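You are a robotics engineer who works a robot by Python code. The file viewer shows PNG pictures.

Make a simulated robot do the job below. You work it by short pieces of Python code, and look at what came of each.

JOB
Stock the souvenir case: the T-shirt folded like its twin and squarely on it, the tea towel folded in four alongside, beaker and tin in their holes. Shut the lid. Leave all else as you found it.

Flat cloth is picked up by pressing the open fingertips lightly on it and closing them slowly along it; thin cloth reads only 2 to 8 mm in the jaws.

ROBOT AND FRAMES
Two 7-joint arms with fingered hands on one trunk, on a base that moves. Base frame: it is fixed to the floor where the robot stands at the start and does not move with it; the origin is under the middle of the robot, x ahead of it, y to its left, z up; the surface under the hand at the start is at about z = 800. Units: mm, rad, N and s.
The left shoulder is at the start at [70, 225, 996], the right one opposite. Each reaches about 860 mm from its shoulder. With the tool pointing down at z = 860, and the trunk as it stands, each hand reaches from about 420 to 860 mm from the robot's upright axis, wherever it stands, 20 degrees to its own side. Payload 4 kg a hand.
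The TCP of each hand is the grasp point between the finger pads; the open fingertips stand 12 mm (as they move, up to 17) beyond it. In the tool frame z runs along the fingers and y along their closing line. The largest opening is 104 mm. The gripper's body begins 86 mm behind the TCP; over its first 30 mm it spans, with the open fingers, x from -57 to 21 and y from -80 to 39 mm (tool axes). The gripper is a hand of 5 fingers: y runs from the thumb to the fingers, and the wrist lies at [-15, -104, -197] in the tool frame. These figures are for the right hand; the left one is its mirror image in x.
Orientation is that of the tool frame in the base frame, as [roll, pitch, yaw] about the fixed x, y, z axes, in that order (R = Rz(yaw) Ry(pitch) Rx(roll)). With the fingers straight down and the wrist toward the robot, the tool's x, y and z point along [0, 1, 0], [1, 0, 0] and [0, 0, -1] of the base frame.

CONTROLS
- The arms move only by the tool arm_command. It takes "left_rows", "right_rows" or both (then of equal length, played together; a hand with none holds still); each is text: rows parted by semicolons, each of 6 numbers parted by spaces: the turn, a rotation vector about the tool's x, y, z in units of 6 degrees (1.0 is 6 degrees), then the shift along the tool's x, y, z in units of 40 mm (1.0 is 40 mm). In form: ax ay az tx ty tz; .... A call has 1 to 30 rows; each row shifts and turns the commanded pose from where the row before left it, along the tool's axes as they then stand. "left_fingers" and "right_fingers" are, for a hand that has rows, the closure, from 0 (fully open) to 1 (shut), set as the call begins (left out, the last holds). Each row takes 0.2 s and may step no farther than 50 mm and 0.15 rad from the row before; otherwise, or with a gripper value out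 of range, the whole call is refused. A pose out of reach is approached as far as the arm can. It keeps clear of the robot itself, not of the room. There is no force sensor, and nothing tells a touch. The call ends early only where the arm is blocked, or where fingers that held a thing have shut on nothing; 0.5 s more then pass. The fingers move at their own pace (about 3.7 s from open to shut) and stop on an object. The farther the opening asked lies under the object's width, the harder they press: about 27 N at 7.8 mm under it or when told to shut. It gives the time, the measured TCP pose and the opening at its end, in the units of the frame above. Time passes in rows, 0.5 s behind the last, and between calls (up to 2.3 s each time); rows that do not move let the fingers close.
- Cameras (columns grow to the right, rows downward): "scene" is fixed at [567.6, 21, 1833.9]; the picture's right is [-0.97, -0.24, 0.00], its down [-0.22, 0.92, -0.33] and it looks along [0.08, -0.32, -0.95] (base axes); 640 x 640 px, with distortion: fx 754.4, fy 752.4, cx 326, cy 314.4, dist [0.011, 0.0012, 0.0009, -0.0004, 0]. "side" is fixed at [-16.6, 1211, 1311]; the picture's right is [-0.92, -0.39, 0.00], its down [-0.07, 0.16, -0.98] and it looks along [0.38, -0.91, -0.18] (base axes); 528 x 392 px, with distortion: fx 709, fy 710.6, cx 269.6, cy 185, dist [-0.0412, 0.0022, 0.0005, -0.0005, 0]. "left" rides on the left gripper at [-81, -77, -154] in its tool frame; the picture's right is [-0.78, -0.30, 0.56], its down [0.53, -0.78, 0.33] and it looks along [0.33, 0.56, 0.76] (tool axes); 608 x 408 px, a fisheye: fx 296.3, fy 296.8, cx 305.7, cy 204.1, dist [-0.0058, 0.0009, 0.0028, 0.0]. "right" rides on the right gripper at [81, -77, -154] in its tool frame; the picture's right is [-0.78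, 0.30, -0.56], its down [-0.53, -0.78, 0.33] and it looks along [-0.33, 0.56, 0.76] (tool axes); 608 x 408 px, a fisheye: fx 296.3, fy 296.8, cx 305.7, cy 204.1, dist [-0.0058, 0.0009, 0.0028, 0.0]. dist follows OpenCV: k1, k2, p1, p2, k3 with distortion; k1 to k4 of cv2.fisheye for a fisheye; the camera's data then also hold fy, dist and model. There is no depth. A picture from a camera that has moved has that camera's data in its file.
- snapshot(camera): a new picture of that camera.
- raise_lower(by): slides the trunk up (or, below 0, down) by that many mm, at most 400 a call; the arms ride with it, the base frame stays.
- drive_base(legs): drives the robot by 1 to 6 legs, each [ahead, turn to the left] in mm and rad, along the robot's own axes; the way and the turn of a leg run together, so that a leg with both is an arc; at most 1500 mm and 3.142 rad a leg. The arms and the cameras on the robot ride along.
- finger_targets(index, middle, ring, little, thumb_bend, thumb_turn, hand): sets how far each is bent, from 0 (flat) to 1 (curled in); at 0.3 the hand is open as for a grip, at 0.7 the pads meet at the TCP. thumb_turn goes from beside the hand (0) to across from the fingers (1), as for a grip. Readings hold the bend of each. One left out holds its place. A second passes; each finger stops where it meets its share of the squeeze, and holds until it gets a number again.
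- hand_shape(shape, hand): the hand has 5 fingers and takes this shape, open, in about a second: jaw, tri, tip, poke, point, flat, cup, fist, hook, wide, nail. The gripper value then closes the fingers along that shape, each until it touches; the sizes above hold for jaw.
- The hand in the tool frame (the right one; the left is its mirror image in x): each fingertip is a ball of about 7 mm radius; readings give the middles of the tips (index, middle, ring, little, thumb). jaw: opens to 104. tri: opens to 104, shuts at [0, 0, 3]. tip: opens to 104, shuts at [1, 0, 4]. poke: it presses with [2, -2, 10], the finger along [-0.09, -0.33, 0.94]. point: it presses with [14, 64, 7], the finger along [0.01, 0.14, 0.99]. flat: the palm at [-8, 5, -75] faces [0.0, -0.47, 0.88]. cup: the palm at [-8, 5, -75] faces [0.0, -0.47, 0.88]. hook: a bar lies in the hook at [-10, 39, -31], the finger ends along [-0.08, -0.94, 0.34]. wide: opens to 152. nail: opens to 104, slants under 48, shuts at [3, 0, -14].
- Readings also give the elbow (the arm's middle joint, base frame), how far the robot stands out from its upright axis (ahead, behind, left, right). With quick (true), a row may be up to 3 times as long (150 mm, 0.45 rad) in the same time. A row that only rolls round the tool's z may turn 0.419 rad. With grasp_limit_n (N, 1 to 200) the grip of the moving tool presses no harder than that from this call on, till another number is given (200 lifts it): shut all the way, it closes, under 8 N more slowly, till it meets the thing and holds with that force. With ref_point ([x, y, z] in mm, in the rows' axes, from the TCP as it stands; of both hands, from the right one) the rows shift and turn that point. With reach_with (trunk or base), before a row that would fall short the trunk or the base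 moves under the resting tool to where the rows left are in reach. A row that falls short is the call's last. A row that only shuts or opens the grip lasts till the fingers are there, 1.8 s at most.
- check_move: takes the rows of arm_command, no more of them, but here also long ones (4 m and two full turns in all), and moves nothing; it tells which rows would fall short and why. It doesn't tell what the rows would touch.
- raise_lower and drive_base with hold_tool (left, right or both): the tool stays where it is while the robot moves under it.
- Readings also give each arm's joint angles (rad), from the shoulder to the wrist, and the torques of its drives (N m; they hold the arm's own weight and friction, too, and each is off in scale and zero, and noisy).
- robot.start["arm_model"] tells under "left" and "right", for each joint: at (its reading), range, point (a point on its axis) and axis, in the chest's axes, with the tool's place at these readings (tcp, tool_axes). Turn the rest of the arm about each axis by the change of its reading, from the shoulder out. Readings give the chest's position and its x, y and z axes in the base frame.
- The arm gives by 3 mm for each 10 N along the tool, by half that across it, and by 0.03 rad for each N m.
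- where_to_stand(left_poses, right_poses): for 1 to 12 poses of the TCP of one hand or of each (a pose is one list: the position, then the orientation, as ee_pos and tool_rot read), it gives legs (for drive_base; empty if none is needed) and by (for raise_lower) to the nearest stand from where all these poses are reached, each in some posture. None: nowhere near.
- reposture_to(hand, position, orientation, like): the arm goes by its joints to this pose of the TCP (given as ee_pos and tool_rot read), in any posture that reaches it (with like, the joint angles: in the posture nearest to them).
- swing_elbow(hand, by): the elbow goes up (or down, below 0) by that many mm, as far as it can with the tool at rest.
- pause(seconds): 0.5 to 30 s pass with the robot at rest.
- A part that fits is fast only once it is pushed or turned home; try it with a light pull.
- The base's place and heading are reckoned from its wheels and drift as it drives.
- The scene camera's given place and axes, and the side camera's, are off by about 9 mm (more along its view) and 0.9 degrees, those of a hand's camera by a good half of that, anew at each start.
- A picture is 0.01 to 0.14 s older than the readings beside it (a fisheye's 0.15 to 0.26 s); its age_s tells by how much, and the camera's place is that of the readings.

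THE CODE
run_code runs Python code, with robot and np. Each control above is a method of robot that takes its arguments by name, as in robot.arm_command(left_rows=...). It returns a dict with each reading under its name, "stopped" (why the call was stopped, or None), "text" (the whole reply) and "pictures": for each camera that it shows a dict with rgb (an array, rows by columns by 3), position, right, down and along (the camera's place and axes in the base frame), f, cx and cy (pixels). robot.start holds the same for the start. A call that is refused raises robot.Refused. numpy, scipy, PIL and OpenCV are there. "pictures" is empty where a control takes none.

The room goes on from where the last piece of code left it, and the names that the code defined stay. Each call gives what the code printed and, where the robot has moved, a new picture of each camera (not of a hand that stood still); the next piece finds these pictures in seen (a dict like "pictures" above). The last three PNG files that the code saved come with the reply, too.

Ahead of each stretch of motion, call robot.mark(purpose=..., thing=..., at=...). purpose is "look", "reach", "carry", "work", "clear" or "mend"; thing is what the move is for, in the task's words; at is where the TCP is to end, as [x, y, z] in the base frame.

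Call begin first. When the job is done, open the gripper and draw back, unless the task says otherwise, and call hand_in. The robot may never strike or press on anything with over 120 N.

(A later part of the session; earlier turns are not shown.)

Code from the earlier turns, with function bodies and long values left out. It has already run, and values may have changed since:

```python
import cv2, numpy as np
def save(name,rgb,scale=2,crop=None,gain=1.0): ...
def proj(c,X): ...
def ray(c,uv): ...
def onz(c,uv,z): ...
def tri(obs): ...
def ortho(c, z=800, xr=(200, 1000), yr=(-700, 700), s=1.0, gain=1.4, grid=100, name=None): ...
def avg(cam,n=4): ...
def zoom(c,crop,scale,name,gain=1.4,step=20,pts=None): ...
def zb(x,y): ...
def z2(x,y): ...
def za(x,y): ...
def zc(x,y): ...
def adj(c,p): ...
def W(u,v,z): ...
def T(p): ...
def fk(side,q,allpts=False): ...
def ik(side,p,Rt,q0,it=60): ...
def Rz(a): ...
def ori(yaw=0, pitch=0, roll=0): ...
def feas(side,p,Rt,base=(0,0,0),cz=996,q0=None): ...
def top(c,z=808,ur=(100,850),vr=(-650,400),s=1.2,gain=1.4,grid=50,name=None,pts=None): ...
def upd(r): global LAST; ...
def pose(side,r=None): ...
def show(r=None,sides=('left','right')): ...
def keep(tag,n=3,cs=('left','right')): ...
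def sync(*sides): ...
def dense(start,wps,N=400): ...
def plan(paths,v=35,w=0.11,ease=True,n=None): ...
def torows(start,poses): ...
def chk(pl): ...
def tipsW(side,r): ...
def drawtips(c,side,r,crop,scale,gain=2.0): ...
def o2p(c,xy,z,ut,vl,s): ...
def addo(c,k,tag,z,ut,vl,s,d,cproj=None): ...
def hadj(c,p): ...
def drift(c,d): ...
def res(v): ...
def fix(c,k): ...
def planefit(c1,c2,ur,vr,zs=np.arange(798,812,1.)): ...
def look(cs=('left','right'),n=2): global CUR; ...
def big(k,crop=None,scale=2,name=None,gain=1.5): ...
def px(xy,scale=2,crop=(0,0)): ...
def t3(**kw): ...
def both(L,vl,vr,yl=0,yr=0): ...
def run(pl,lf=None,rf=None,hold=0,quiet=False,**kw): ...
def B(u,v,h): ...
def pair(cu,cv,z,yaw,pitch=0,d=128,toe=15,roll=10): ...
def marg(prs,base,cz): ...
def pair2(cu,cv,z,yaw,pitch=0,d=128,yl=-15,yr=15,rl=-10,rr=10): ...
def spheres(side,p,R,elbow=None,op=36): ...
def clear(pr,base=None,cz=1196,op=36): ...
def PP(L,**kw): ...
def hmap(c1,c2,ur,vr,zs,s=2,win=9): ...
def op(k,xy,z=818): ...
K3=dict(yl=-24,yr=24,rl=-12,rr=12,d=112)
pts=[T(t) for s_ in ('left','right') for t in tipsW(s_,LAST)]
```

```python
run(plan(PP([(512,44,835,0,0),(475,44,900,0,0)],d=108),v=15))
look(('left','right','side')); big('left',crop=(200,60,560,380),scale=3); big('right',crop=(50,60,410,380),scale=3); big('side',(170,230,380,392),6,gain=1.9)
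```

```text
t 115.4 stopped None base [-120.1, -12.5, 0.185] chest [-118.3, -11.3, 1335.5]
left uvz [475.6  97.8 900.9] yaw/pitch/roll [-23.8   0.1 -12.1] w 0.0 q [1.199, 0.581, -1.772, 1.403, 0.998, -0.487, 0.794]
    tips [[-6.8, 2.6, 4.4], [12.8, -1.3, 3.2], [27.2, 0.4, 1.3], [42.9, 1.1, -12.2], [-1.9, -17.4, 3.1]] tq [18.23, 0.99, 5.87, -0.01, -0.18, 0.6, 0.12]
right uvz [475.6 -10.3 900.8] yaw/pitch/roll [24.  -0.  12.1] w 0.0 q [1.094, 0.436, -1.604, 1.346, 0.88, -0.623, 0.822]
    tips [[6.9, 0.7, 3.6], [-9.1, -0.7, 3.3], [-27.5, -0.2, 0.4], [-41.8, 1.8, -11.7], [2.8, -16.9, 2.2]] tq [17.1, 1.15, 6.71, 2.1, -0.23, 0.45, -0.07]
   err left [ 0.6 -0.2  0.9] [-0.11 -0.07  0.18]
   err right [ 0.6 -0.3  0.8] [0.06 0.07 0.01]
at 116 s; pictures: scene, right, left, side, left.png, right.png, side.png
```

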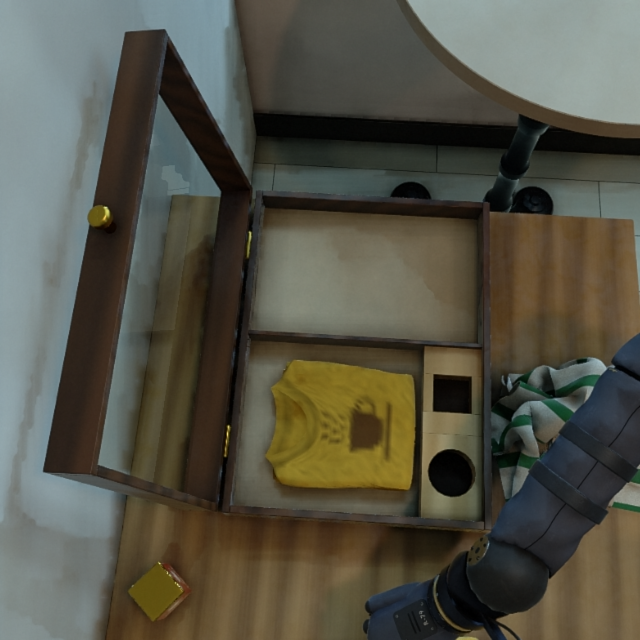

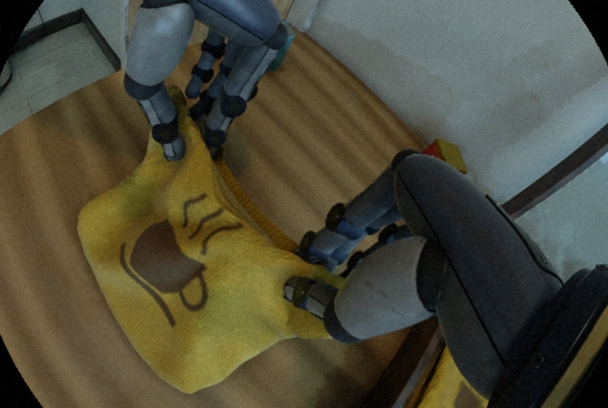

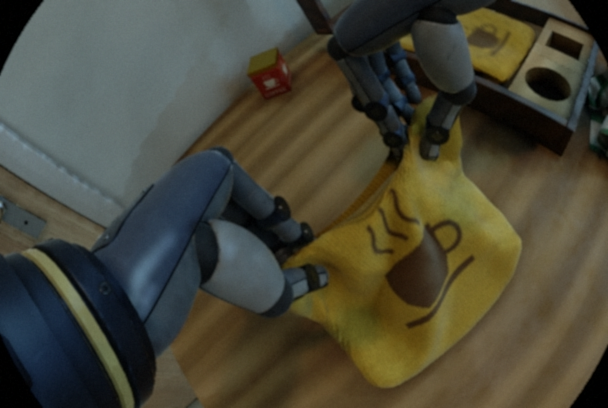

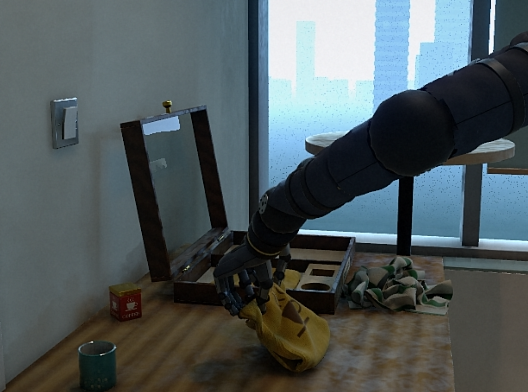

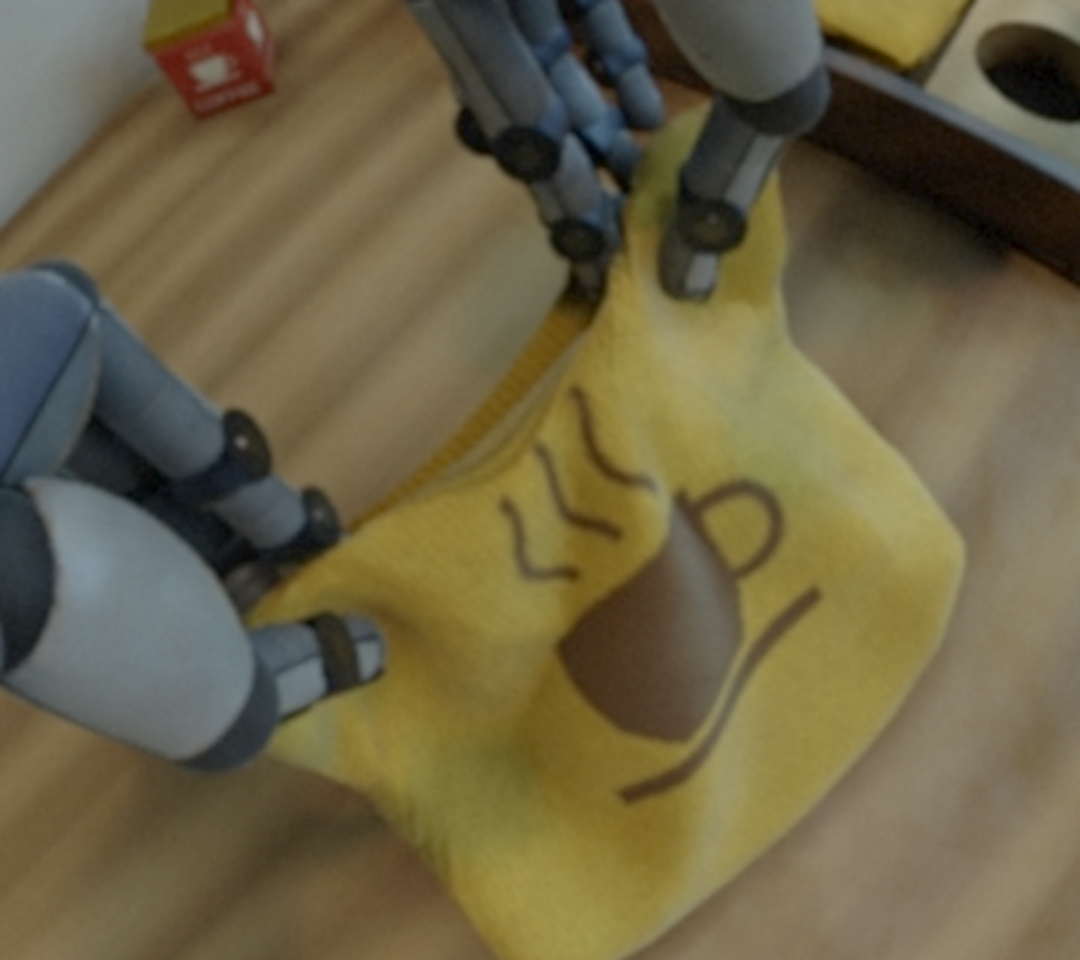

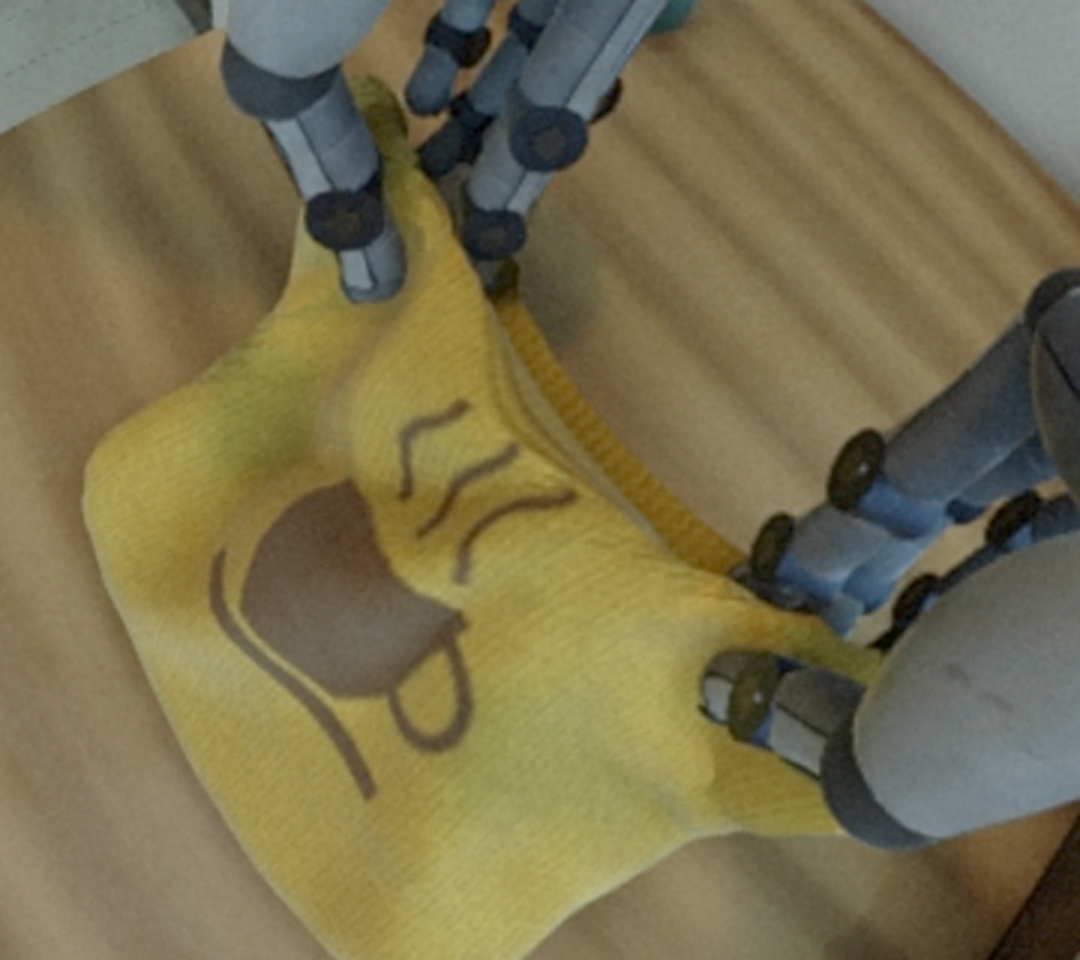

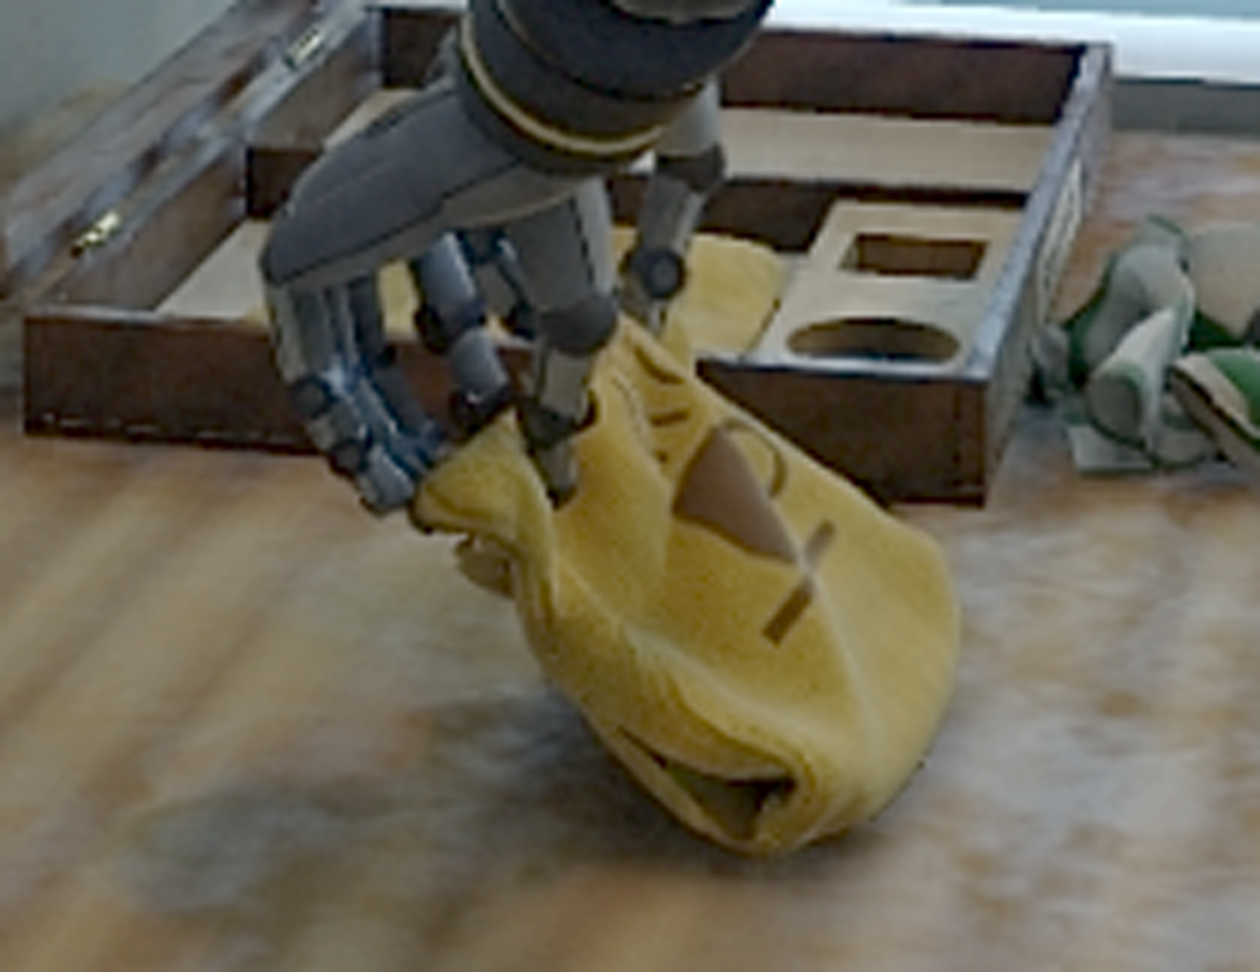

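```python
run(plan(PP([(505,55,865,0,-6),(520,62,826,0,-12)],d=110),v=14),quiet=True)
run(plan(PP([(526,62,836,0,-12)],d=124),n=7,ease=False),lf=0.5,rf=0.5,quiet=True)
run(plan({'left':[(W(535,130,875),ori(-28,-8,-10)),(W(470,170,950),ori(-35,0,-5))],'right':[(W(535,-8,875),ori(24,-8,10)),(W(500,-40,920),ori(15,0,5))]},v=25))
upd(robot.raise_lower(by=-110,hold_tool='both')); sync()
look(('left','right','side'),3)
top(CUR['left'],812,(320,620),(-100,220),3,grid=20,name='a.png')
top(CUR['right'],812,(320,620),(-100,220),3,grid=20,name='b.png'); big('side',(180,290,350,392),8,gain=1.9)
```

```text
t 122.7 stopped None base [-120.1, -12.5, 0.185] chest [-118.1, -11.4, 1336.6]
left uvz [470.5 170.  950.1] yaw/pitch/roll [-35.    0.   -5.1] w 52.8 q [1.368, 0.756, -1.868, 1.524, 1.306, -0.487, 0.333]
    tips [[-6.0, 32.9, 4.7], [10.3, 33.5, 3.2], [27.3, 34.0, -0.2], [43.1, 36.8, -11.5], [-0.4, -34.3, 3.4]] tq [16.86, 1.0, 6.1, -0.17, 0.03, 0.7, 0.09]
right uvz [500.8 -40.4 920.8] yaw/pitch/roll [14.9 -0.2  5.2] w 52.2 q [1.223, 0.429, -1.731, 1.372, 0.752, -0.75, 1.107]
    tips [[6.8, 33.3, 3.6], [-10.8, 32.4, 4.0], [-27.7, 34.0, 1.4], [-41.8, 35.3, -12.8], [0.8, -33.9, 3.0]] tq [17.57, -0.65, 6.58, 1.17, -0.34, 0.56, -0.09]
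   err left [0.5 0.  0.1] [-0.1   0.02 -0.01]
   err right [ 0.8 -0.4  0.8] [ 0.11  0.28 -0.09]
at 125 s; pictures: scene, right, left, side, a.png, b.png, side.png
```

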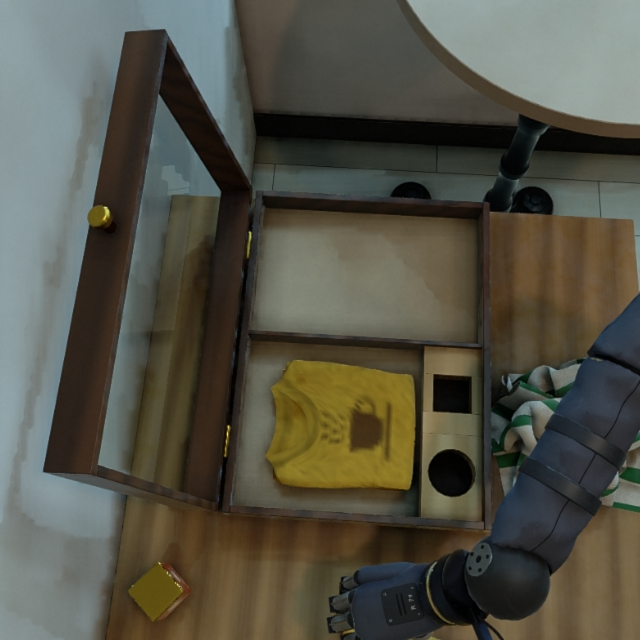

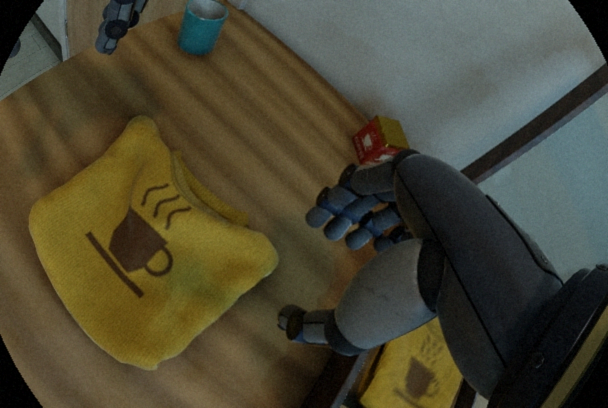

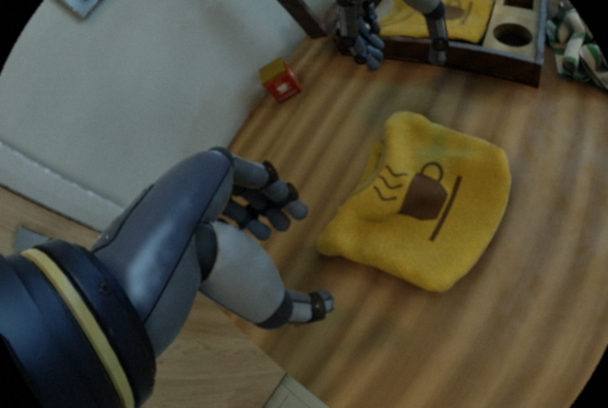

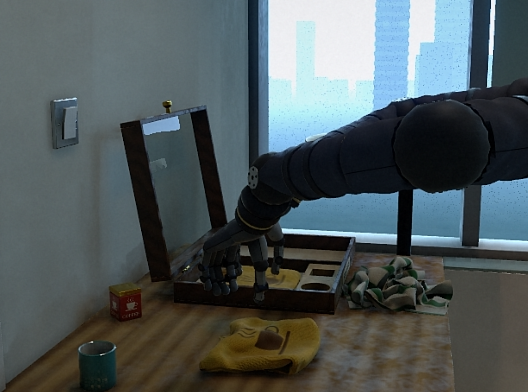

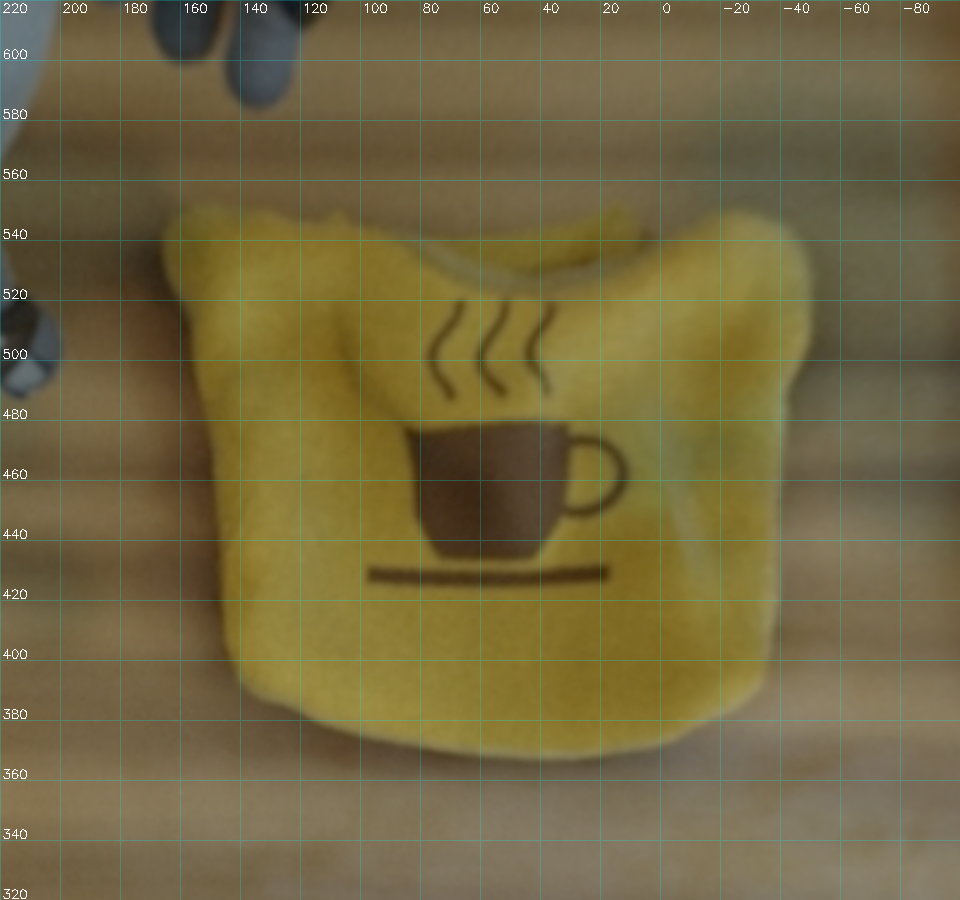

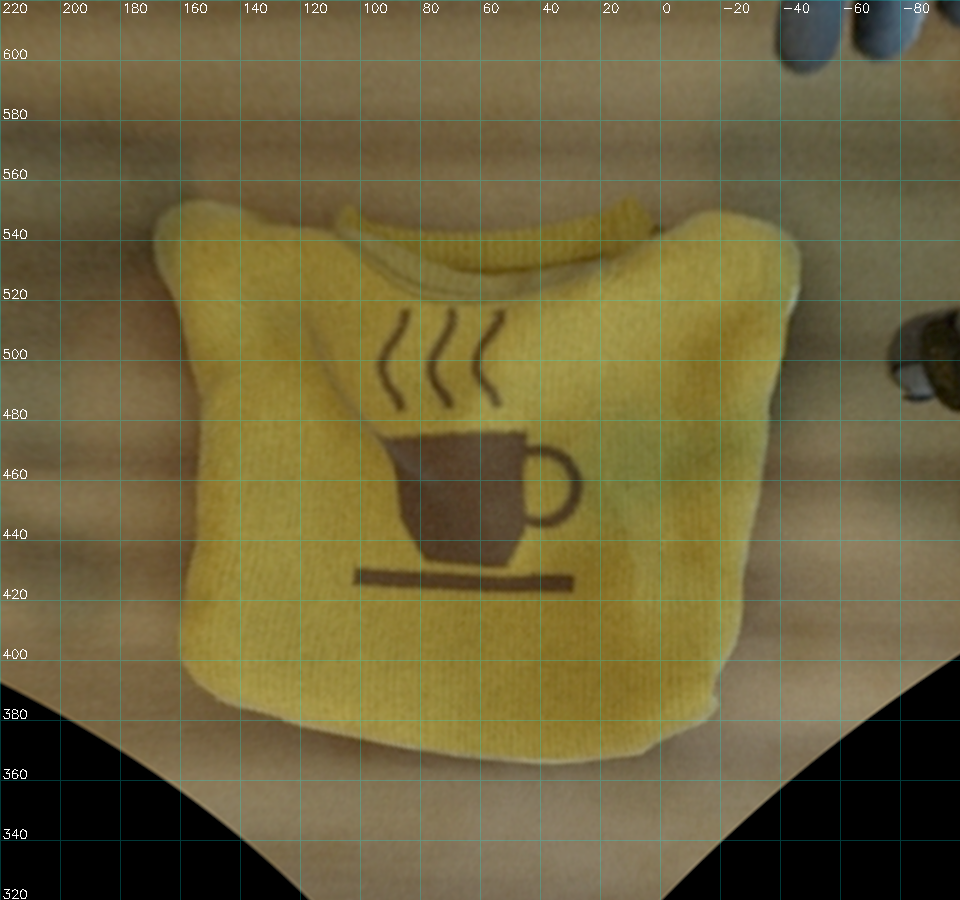

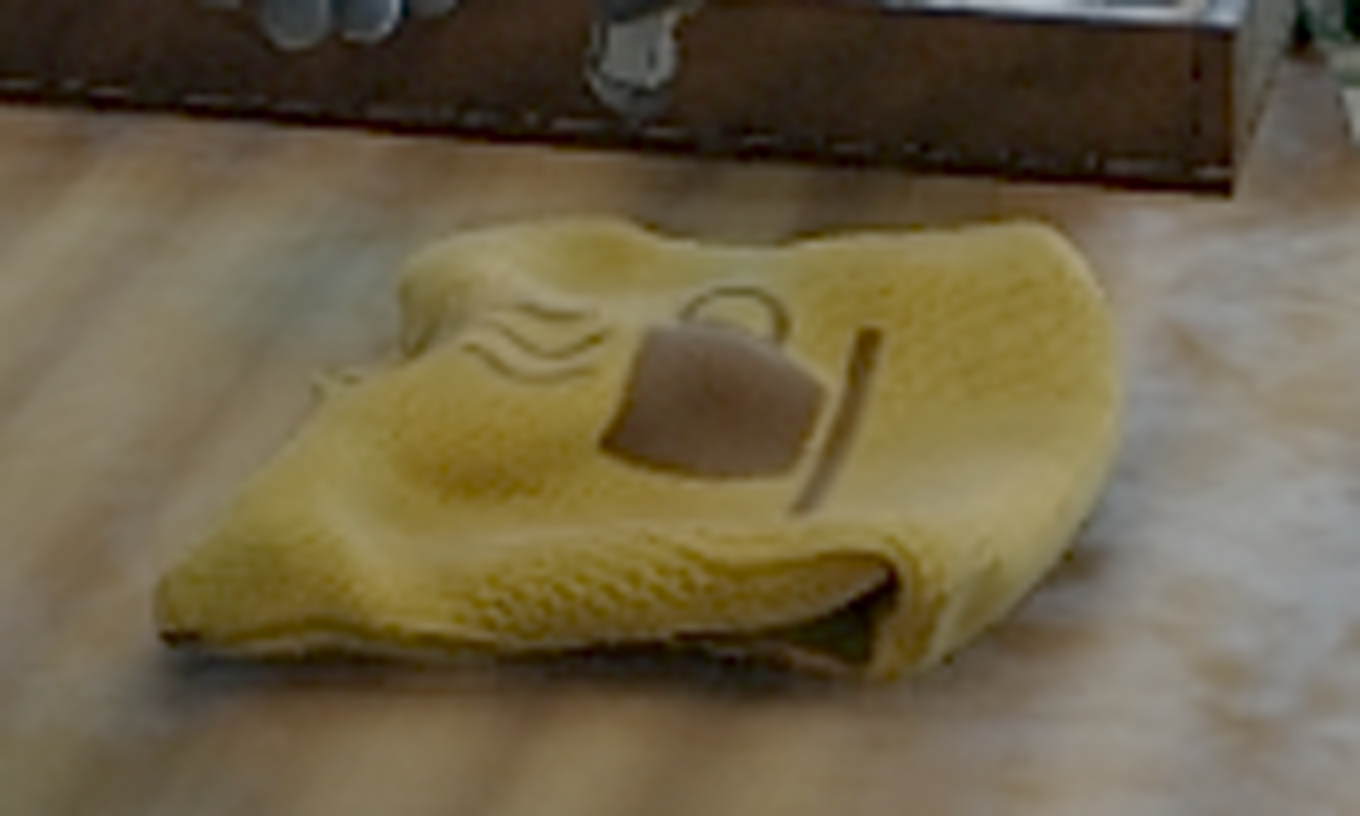

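```python
robot.mark(purpose='mend',thing='T-shirt, opening the half fold',at=list(W(532,-32,817)))
run(plan({'right':[(W(528,-34,865),ori(42)),(W(531,-33,817),ori(45))]},v=22),rf=0.42)
look(n=2); big('right',crop=(130,100,430,380),scale=3.5,name='r0.png'); big('left',crop=(330,60,530,300),scale=4,name='l0.png')
```

```text
t 127.0 stopped None base [-120.1, -12.5, 0.185] chest [-118.1, -11.2, 1224.7]
right uvz [531.3 -32.2 816. ] yaw/pitch/roll [45.  0.  0.] w 60.5 q [1.267, 0.351, -1.735, 1.1, 1.412, -0.559, 0.023]
    tips [[6.1, 36.8, 3.8], [-10.9, 36.8, 4.8], [-28.1, 38.1, 1.3], [-42.5, 39.8, -12.1], [0.2, -37.8, 3.1]] tq [18.5, -0.19, 6.25, 1.32, -0.06, 0.91, 0.0]
   err right [ 0.3  0.8 -1. ] [ 0.02 -0.01 -0.03]
at 127 s; pictures: scene, right, side, r0.png, l0.png
```

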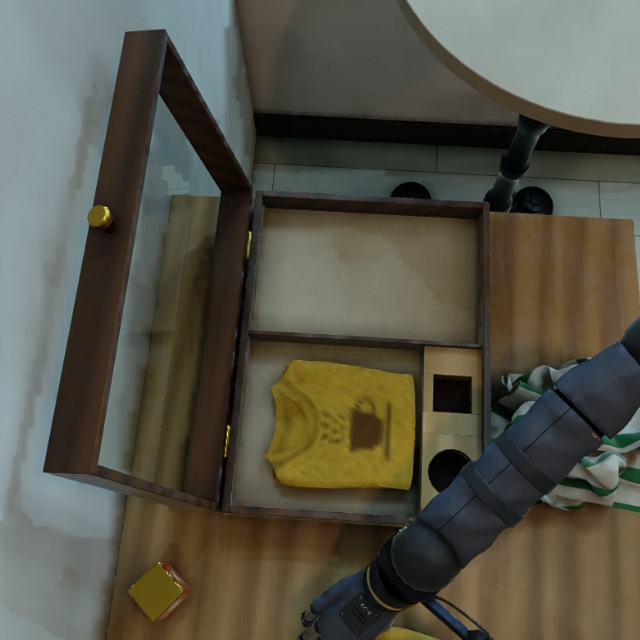

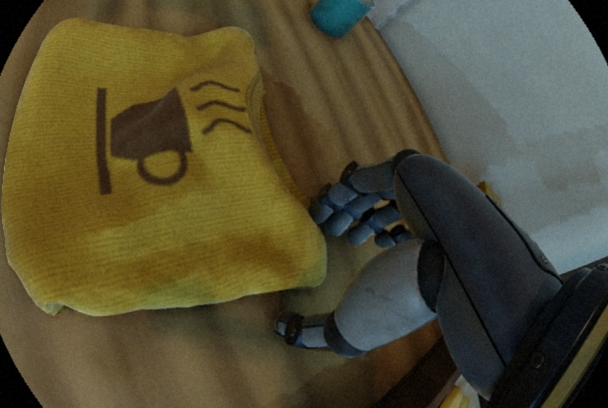

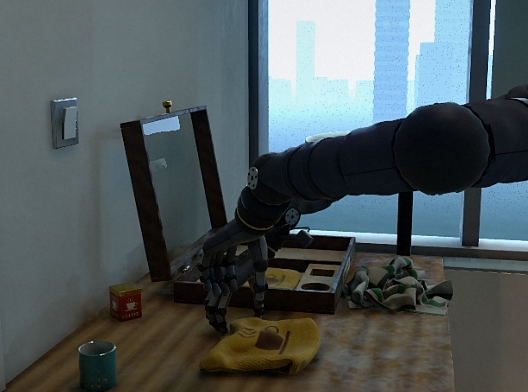

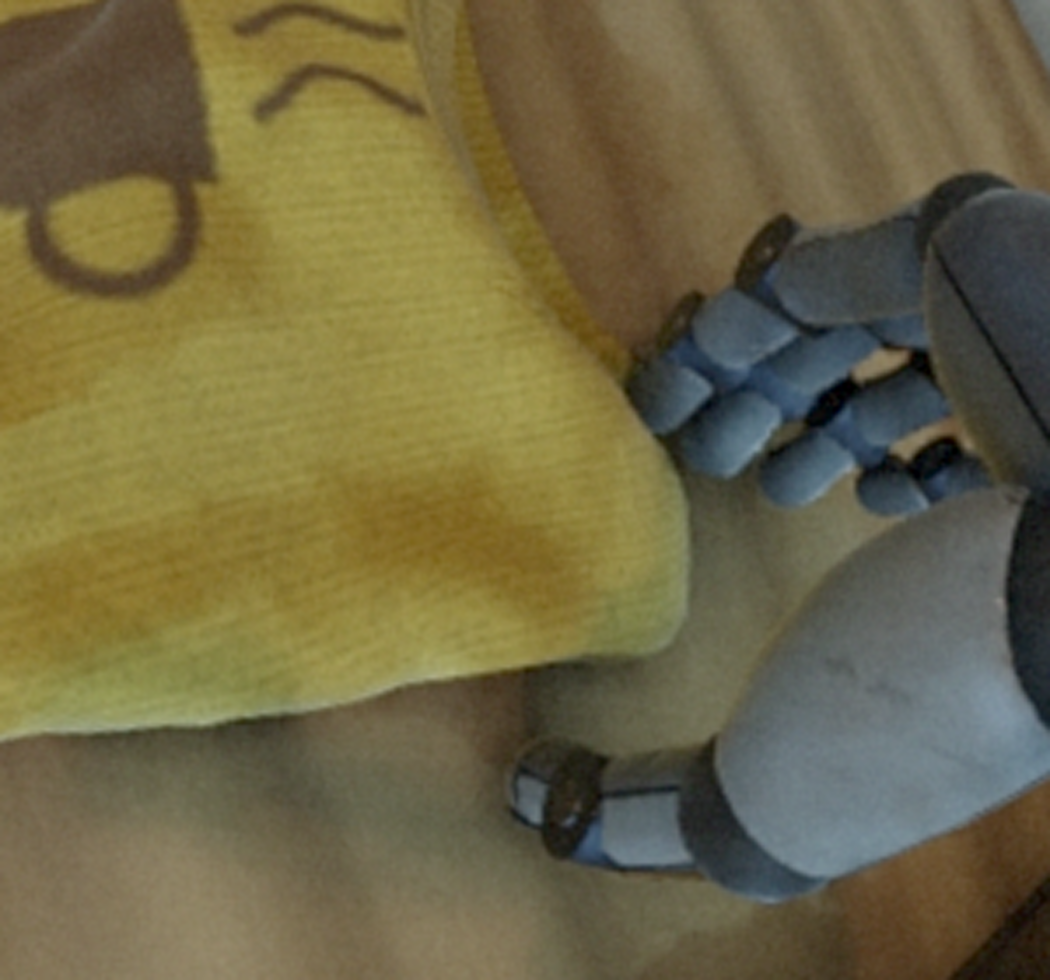

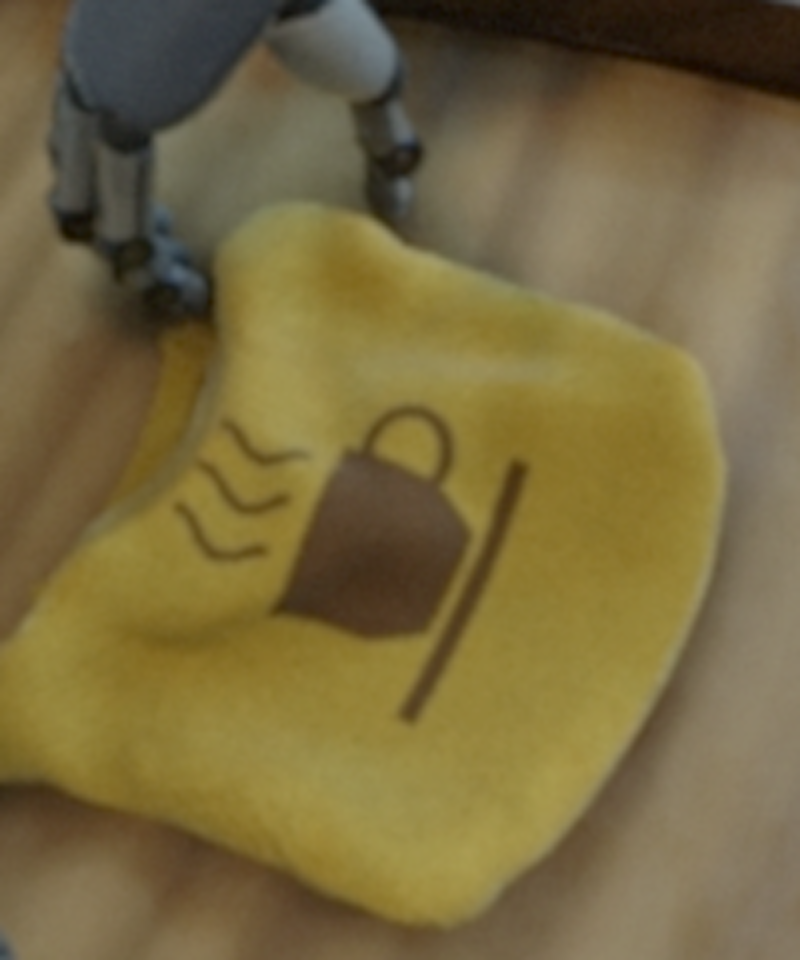

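```python
run(plan({'right':[(W(526,-27,820),ori(45))]},n=4,ease=False),rf=1,hold=8)
run(plan({'right':[(W(520,-29,850),ori(45)),(W(480,-35,915),ori(45))]},v=16))
look(('left','right','side'),2); big('right',name='r0.png'); big('left',crop=(300,40,560,320),scale=4,name='l0.png'); big('side',(170,230,380,392),6,gain=1.9)
```

```text
t 129.9 stopped None base [-120.1, -12.5, 0.185] chest [-118.2, -11.2, 1224.7]
right uvz [526.2 -26.7 819.3] yaw/pitch/roll [45.  0.  0.] w 0.0 q [1.274, 0.354, -1.742, 1.133, 1.375, -0.564, 0.077]
    tips [[7.1, 3.2, 5.2], [-11.8, 1.8, 4.6], [-29.1, -1.6, 0.1], [-42.5, 2.0, -12.5], [-0.7, -13.9, 4.0]] tq [18.15, -0.28, 6.26, 0.47, -0.03, 0.66, -0.04]
   err right [ 0.2  0.3 -0.7] [ 0.02 -0.01 -0.03]
t 132.3 stopped None base [-120.1, -12.5, 0.185] chest [-118.1, -11.2, 1224.8]
right uvz [480.1 -34.5 914.2] yaw/pitch/roll [44.9  0.1 -0.1] w 0.0 q [1.447, 0.534, -1.738, 1.538, 1.248, -0.716, 0.36]
    tips [[6.5, 4.9, 5.3], [-12.9, 1.0, 5.0], [-29.1, -1.6, 0.1], [-42.5, 2.0, -12.5], [0.4, -10.9, 4.1]] tq [16.92, -0.05, 7.54, 0.41, -0.08, 0.68, -0.08]
   err right [ 0.1  0.5 -0.8] [ 0.01 -0.15 -0.08]
at 133 s; pictures: scene, right, side, r0.png, l0.png, side.png
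```

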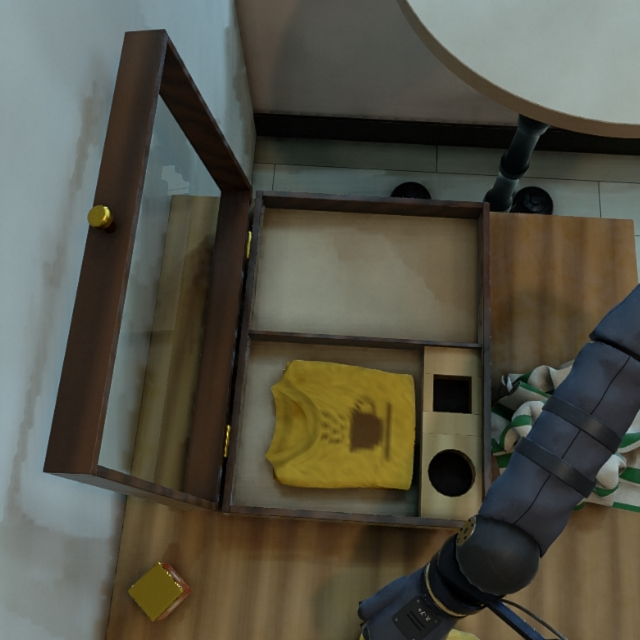

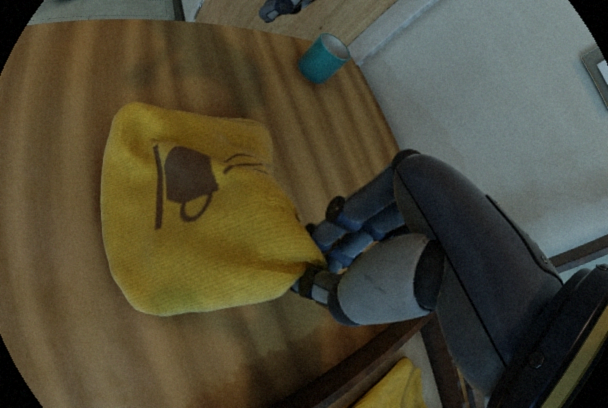

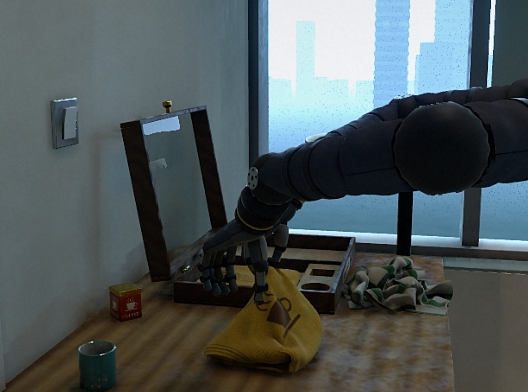

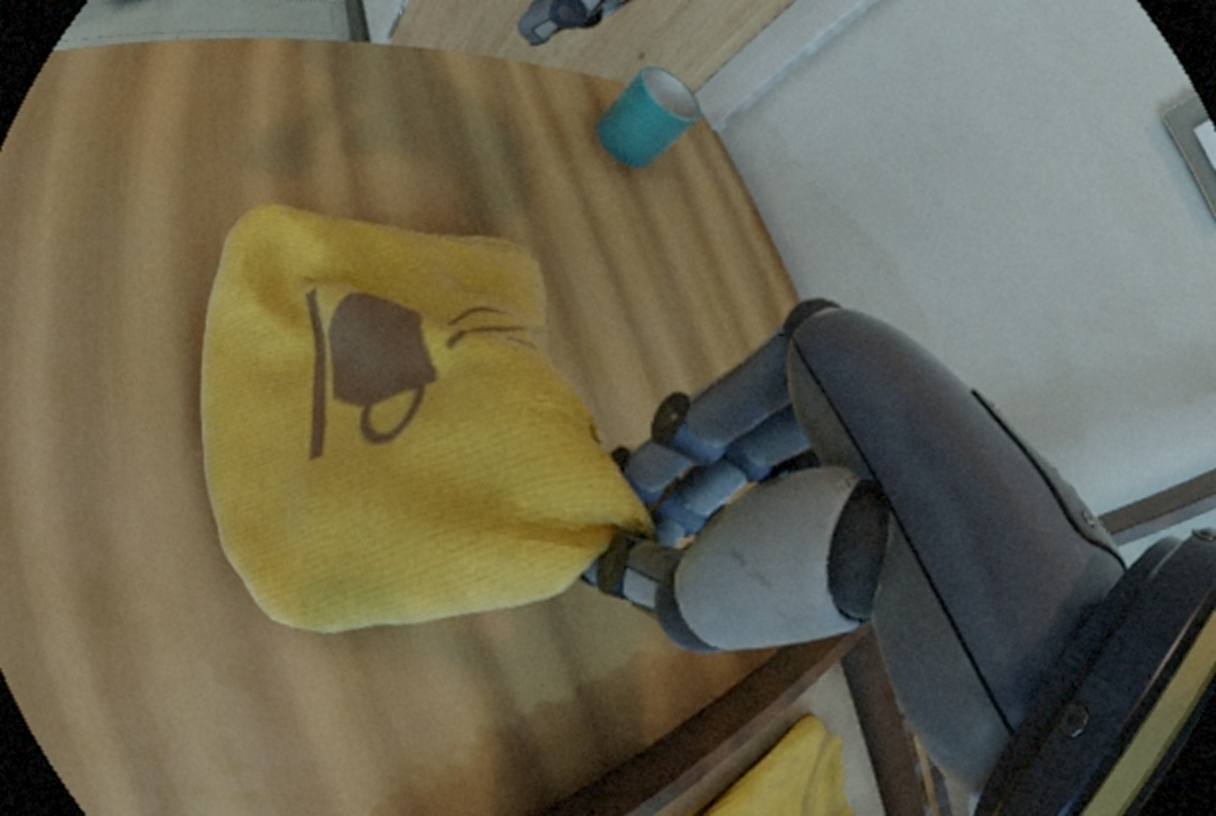

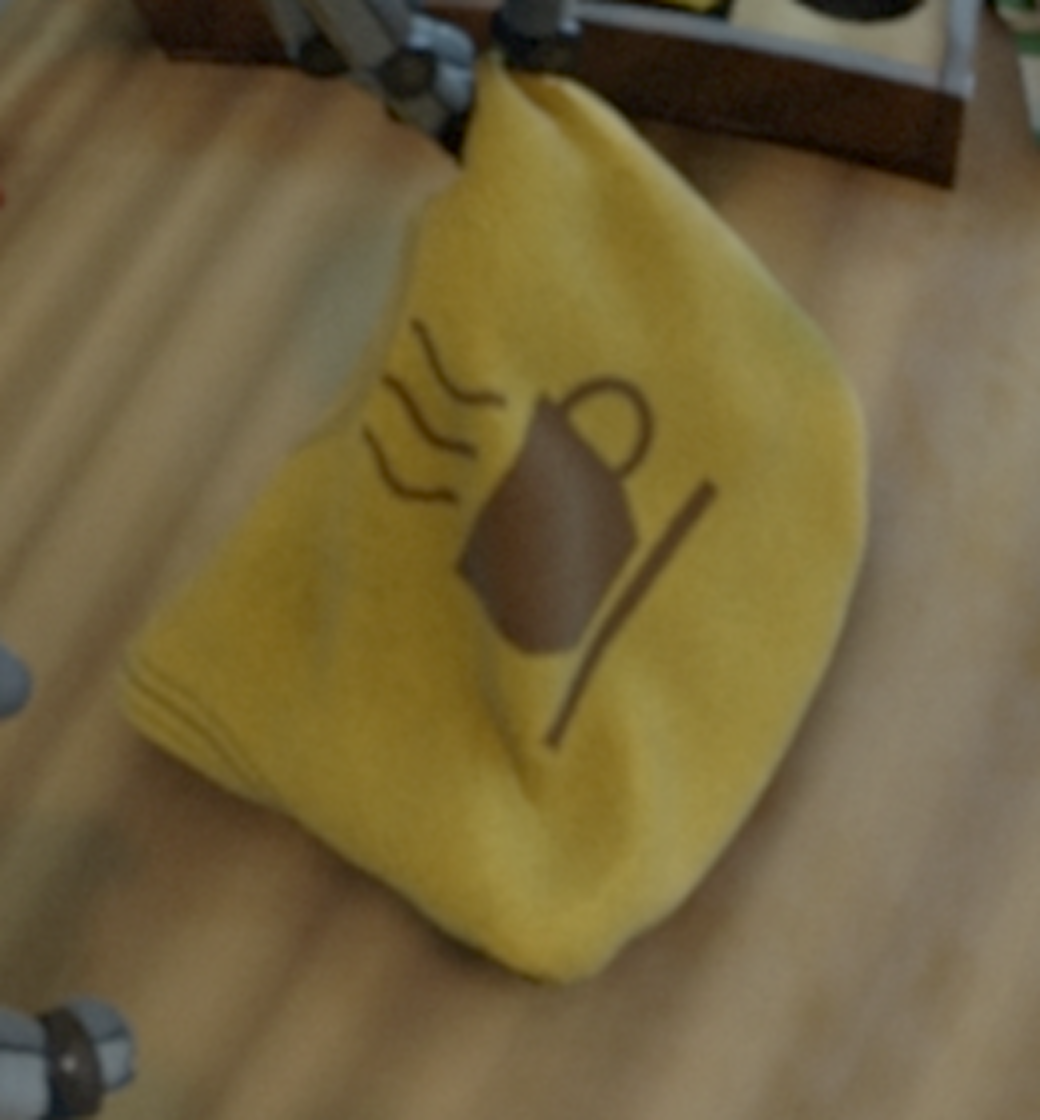

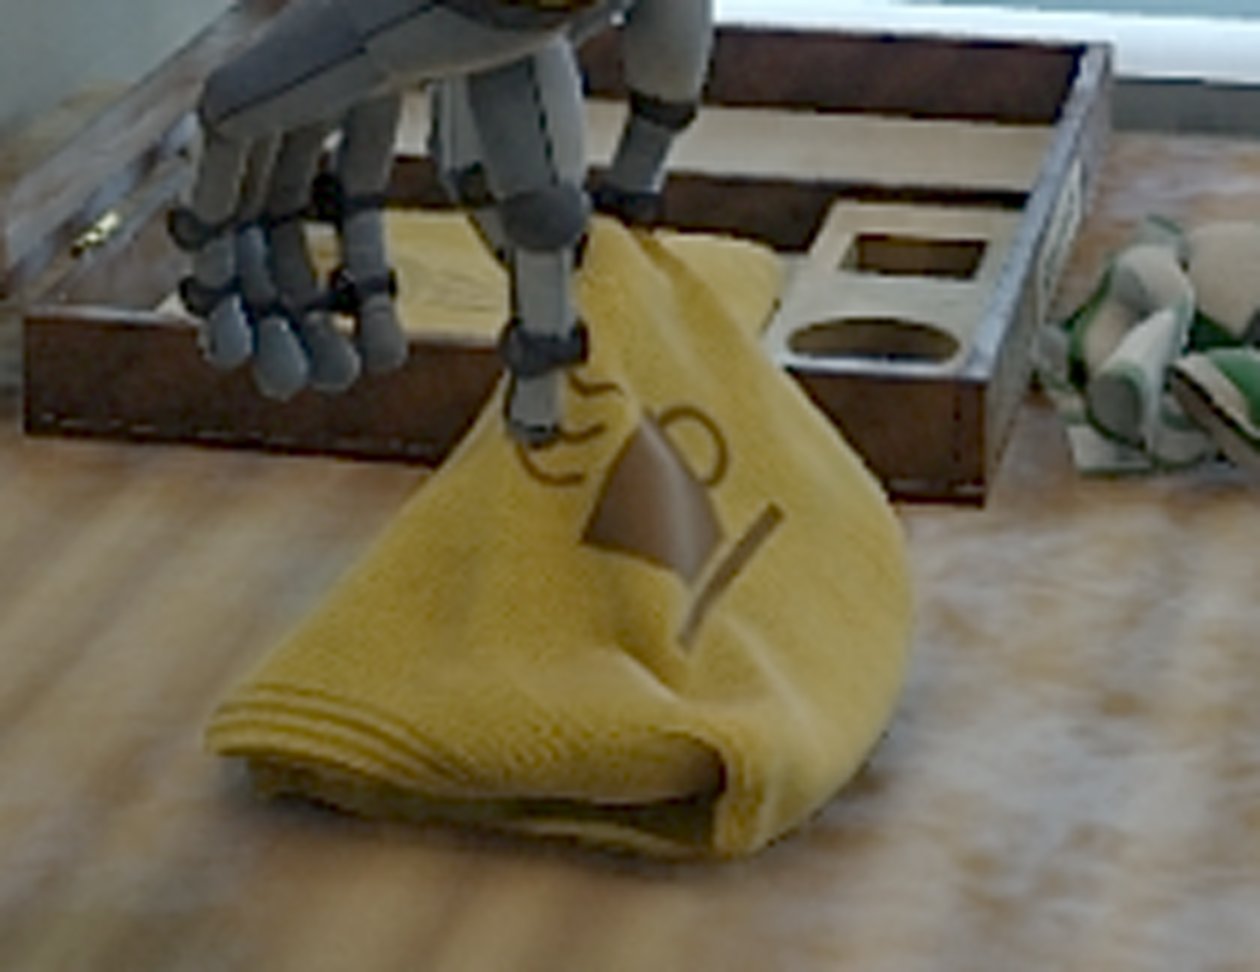

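```python
pl=plan({'right':[(W(410,-45,985),ori(45)),(W(320,-70,985),ori(45))]},v=20)
c=chk(pl); assert c.startswith('every row'),c
run(pl)
look(('left','right','side','scene'),2); big('right',name='r0.png'); big('left',crop=(300,20,608,320),scale=3.5,name='l0.png'); big('side',(170,190,420,392),5,gain=1.9)
```

```text
t 135.3 stopped None base [-120.1, -12.5, 0.185] chest [-118.3, -11.4, 1226.5]
right uvz [319.3 -70.1 983.4] yaw/pitch/roll [45.   0.1 -0. ] w 0.0 q [1.557, 0.866, -1.723, 2.246, 1.023, -0.941, 0.771]
    tips [[6.5, 4.9, 5.3], [-12.9, 1.0, 5.0], [-29.1, -1.6, 0.1], [-42.5, 2.0, -12.5], [0.4, -10.9, 4.1]] tq [12.1, -0.01, 6.76, 0.43, -0.3, 0.52, -0.09]
   err right [-0.7 -0.1 -1.6] [ 0.08 -0.05 -0.03]
at 136 s; pictures: scene, right, side, r0.png, l0.png, side.png
```

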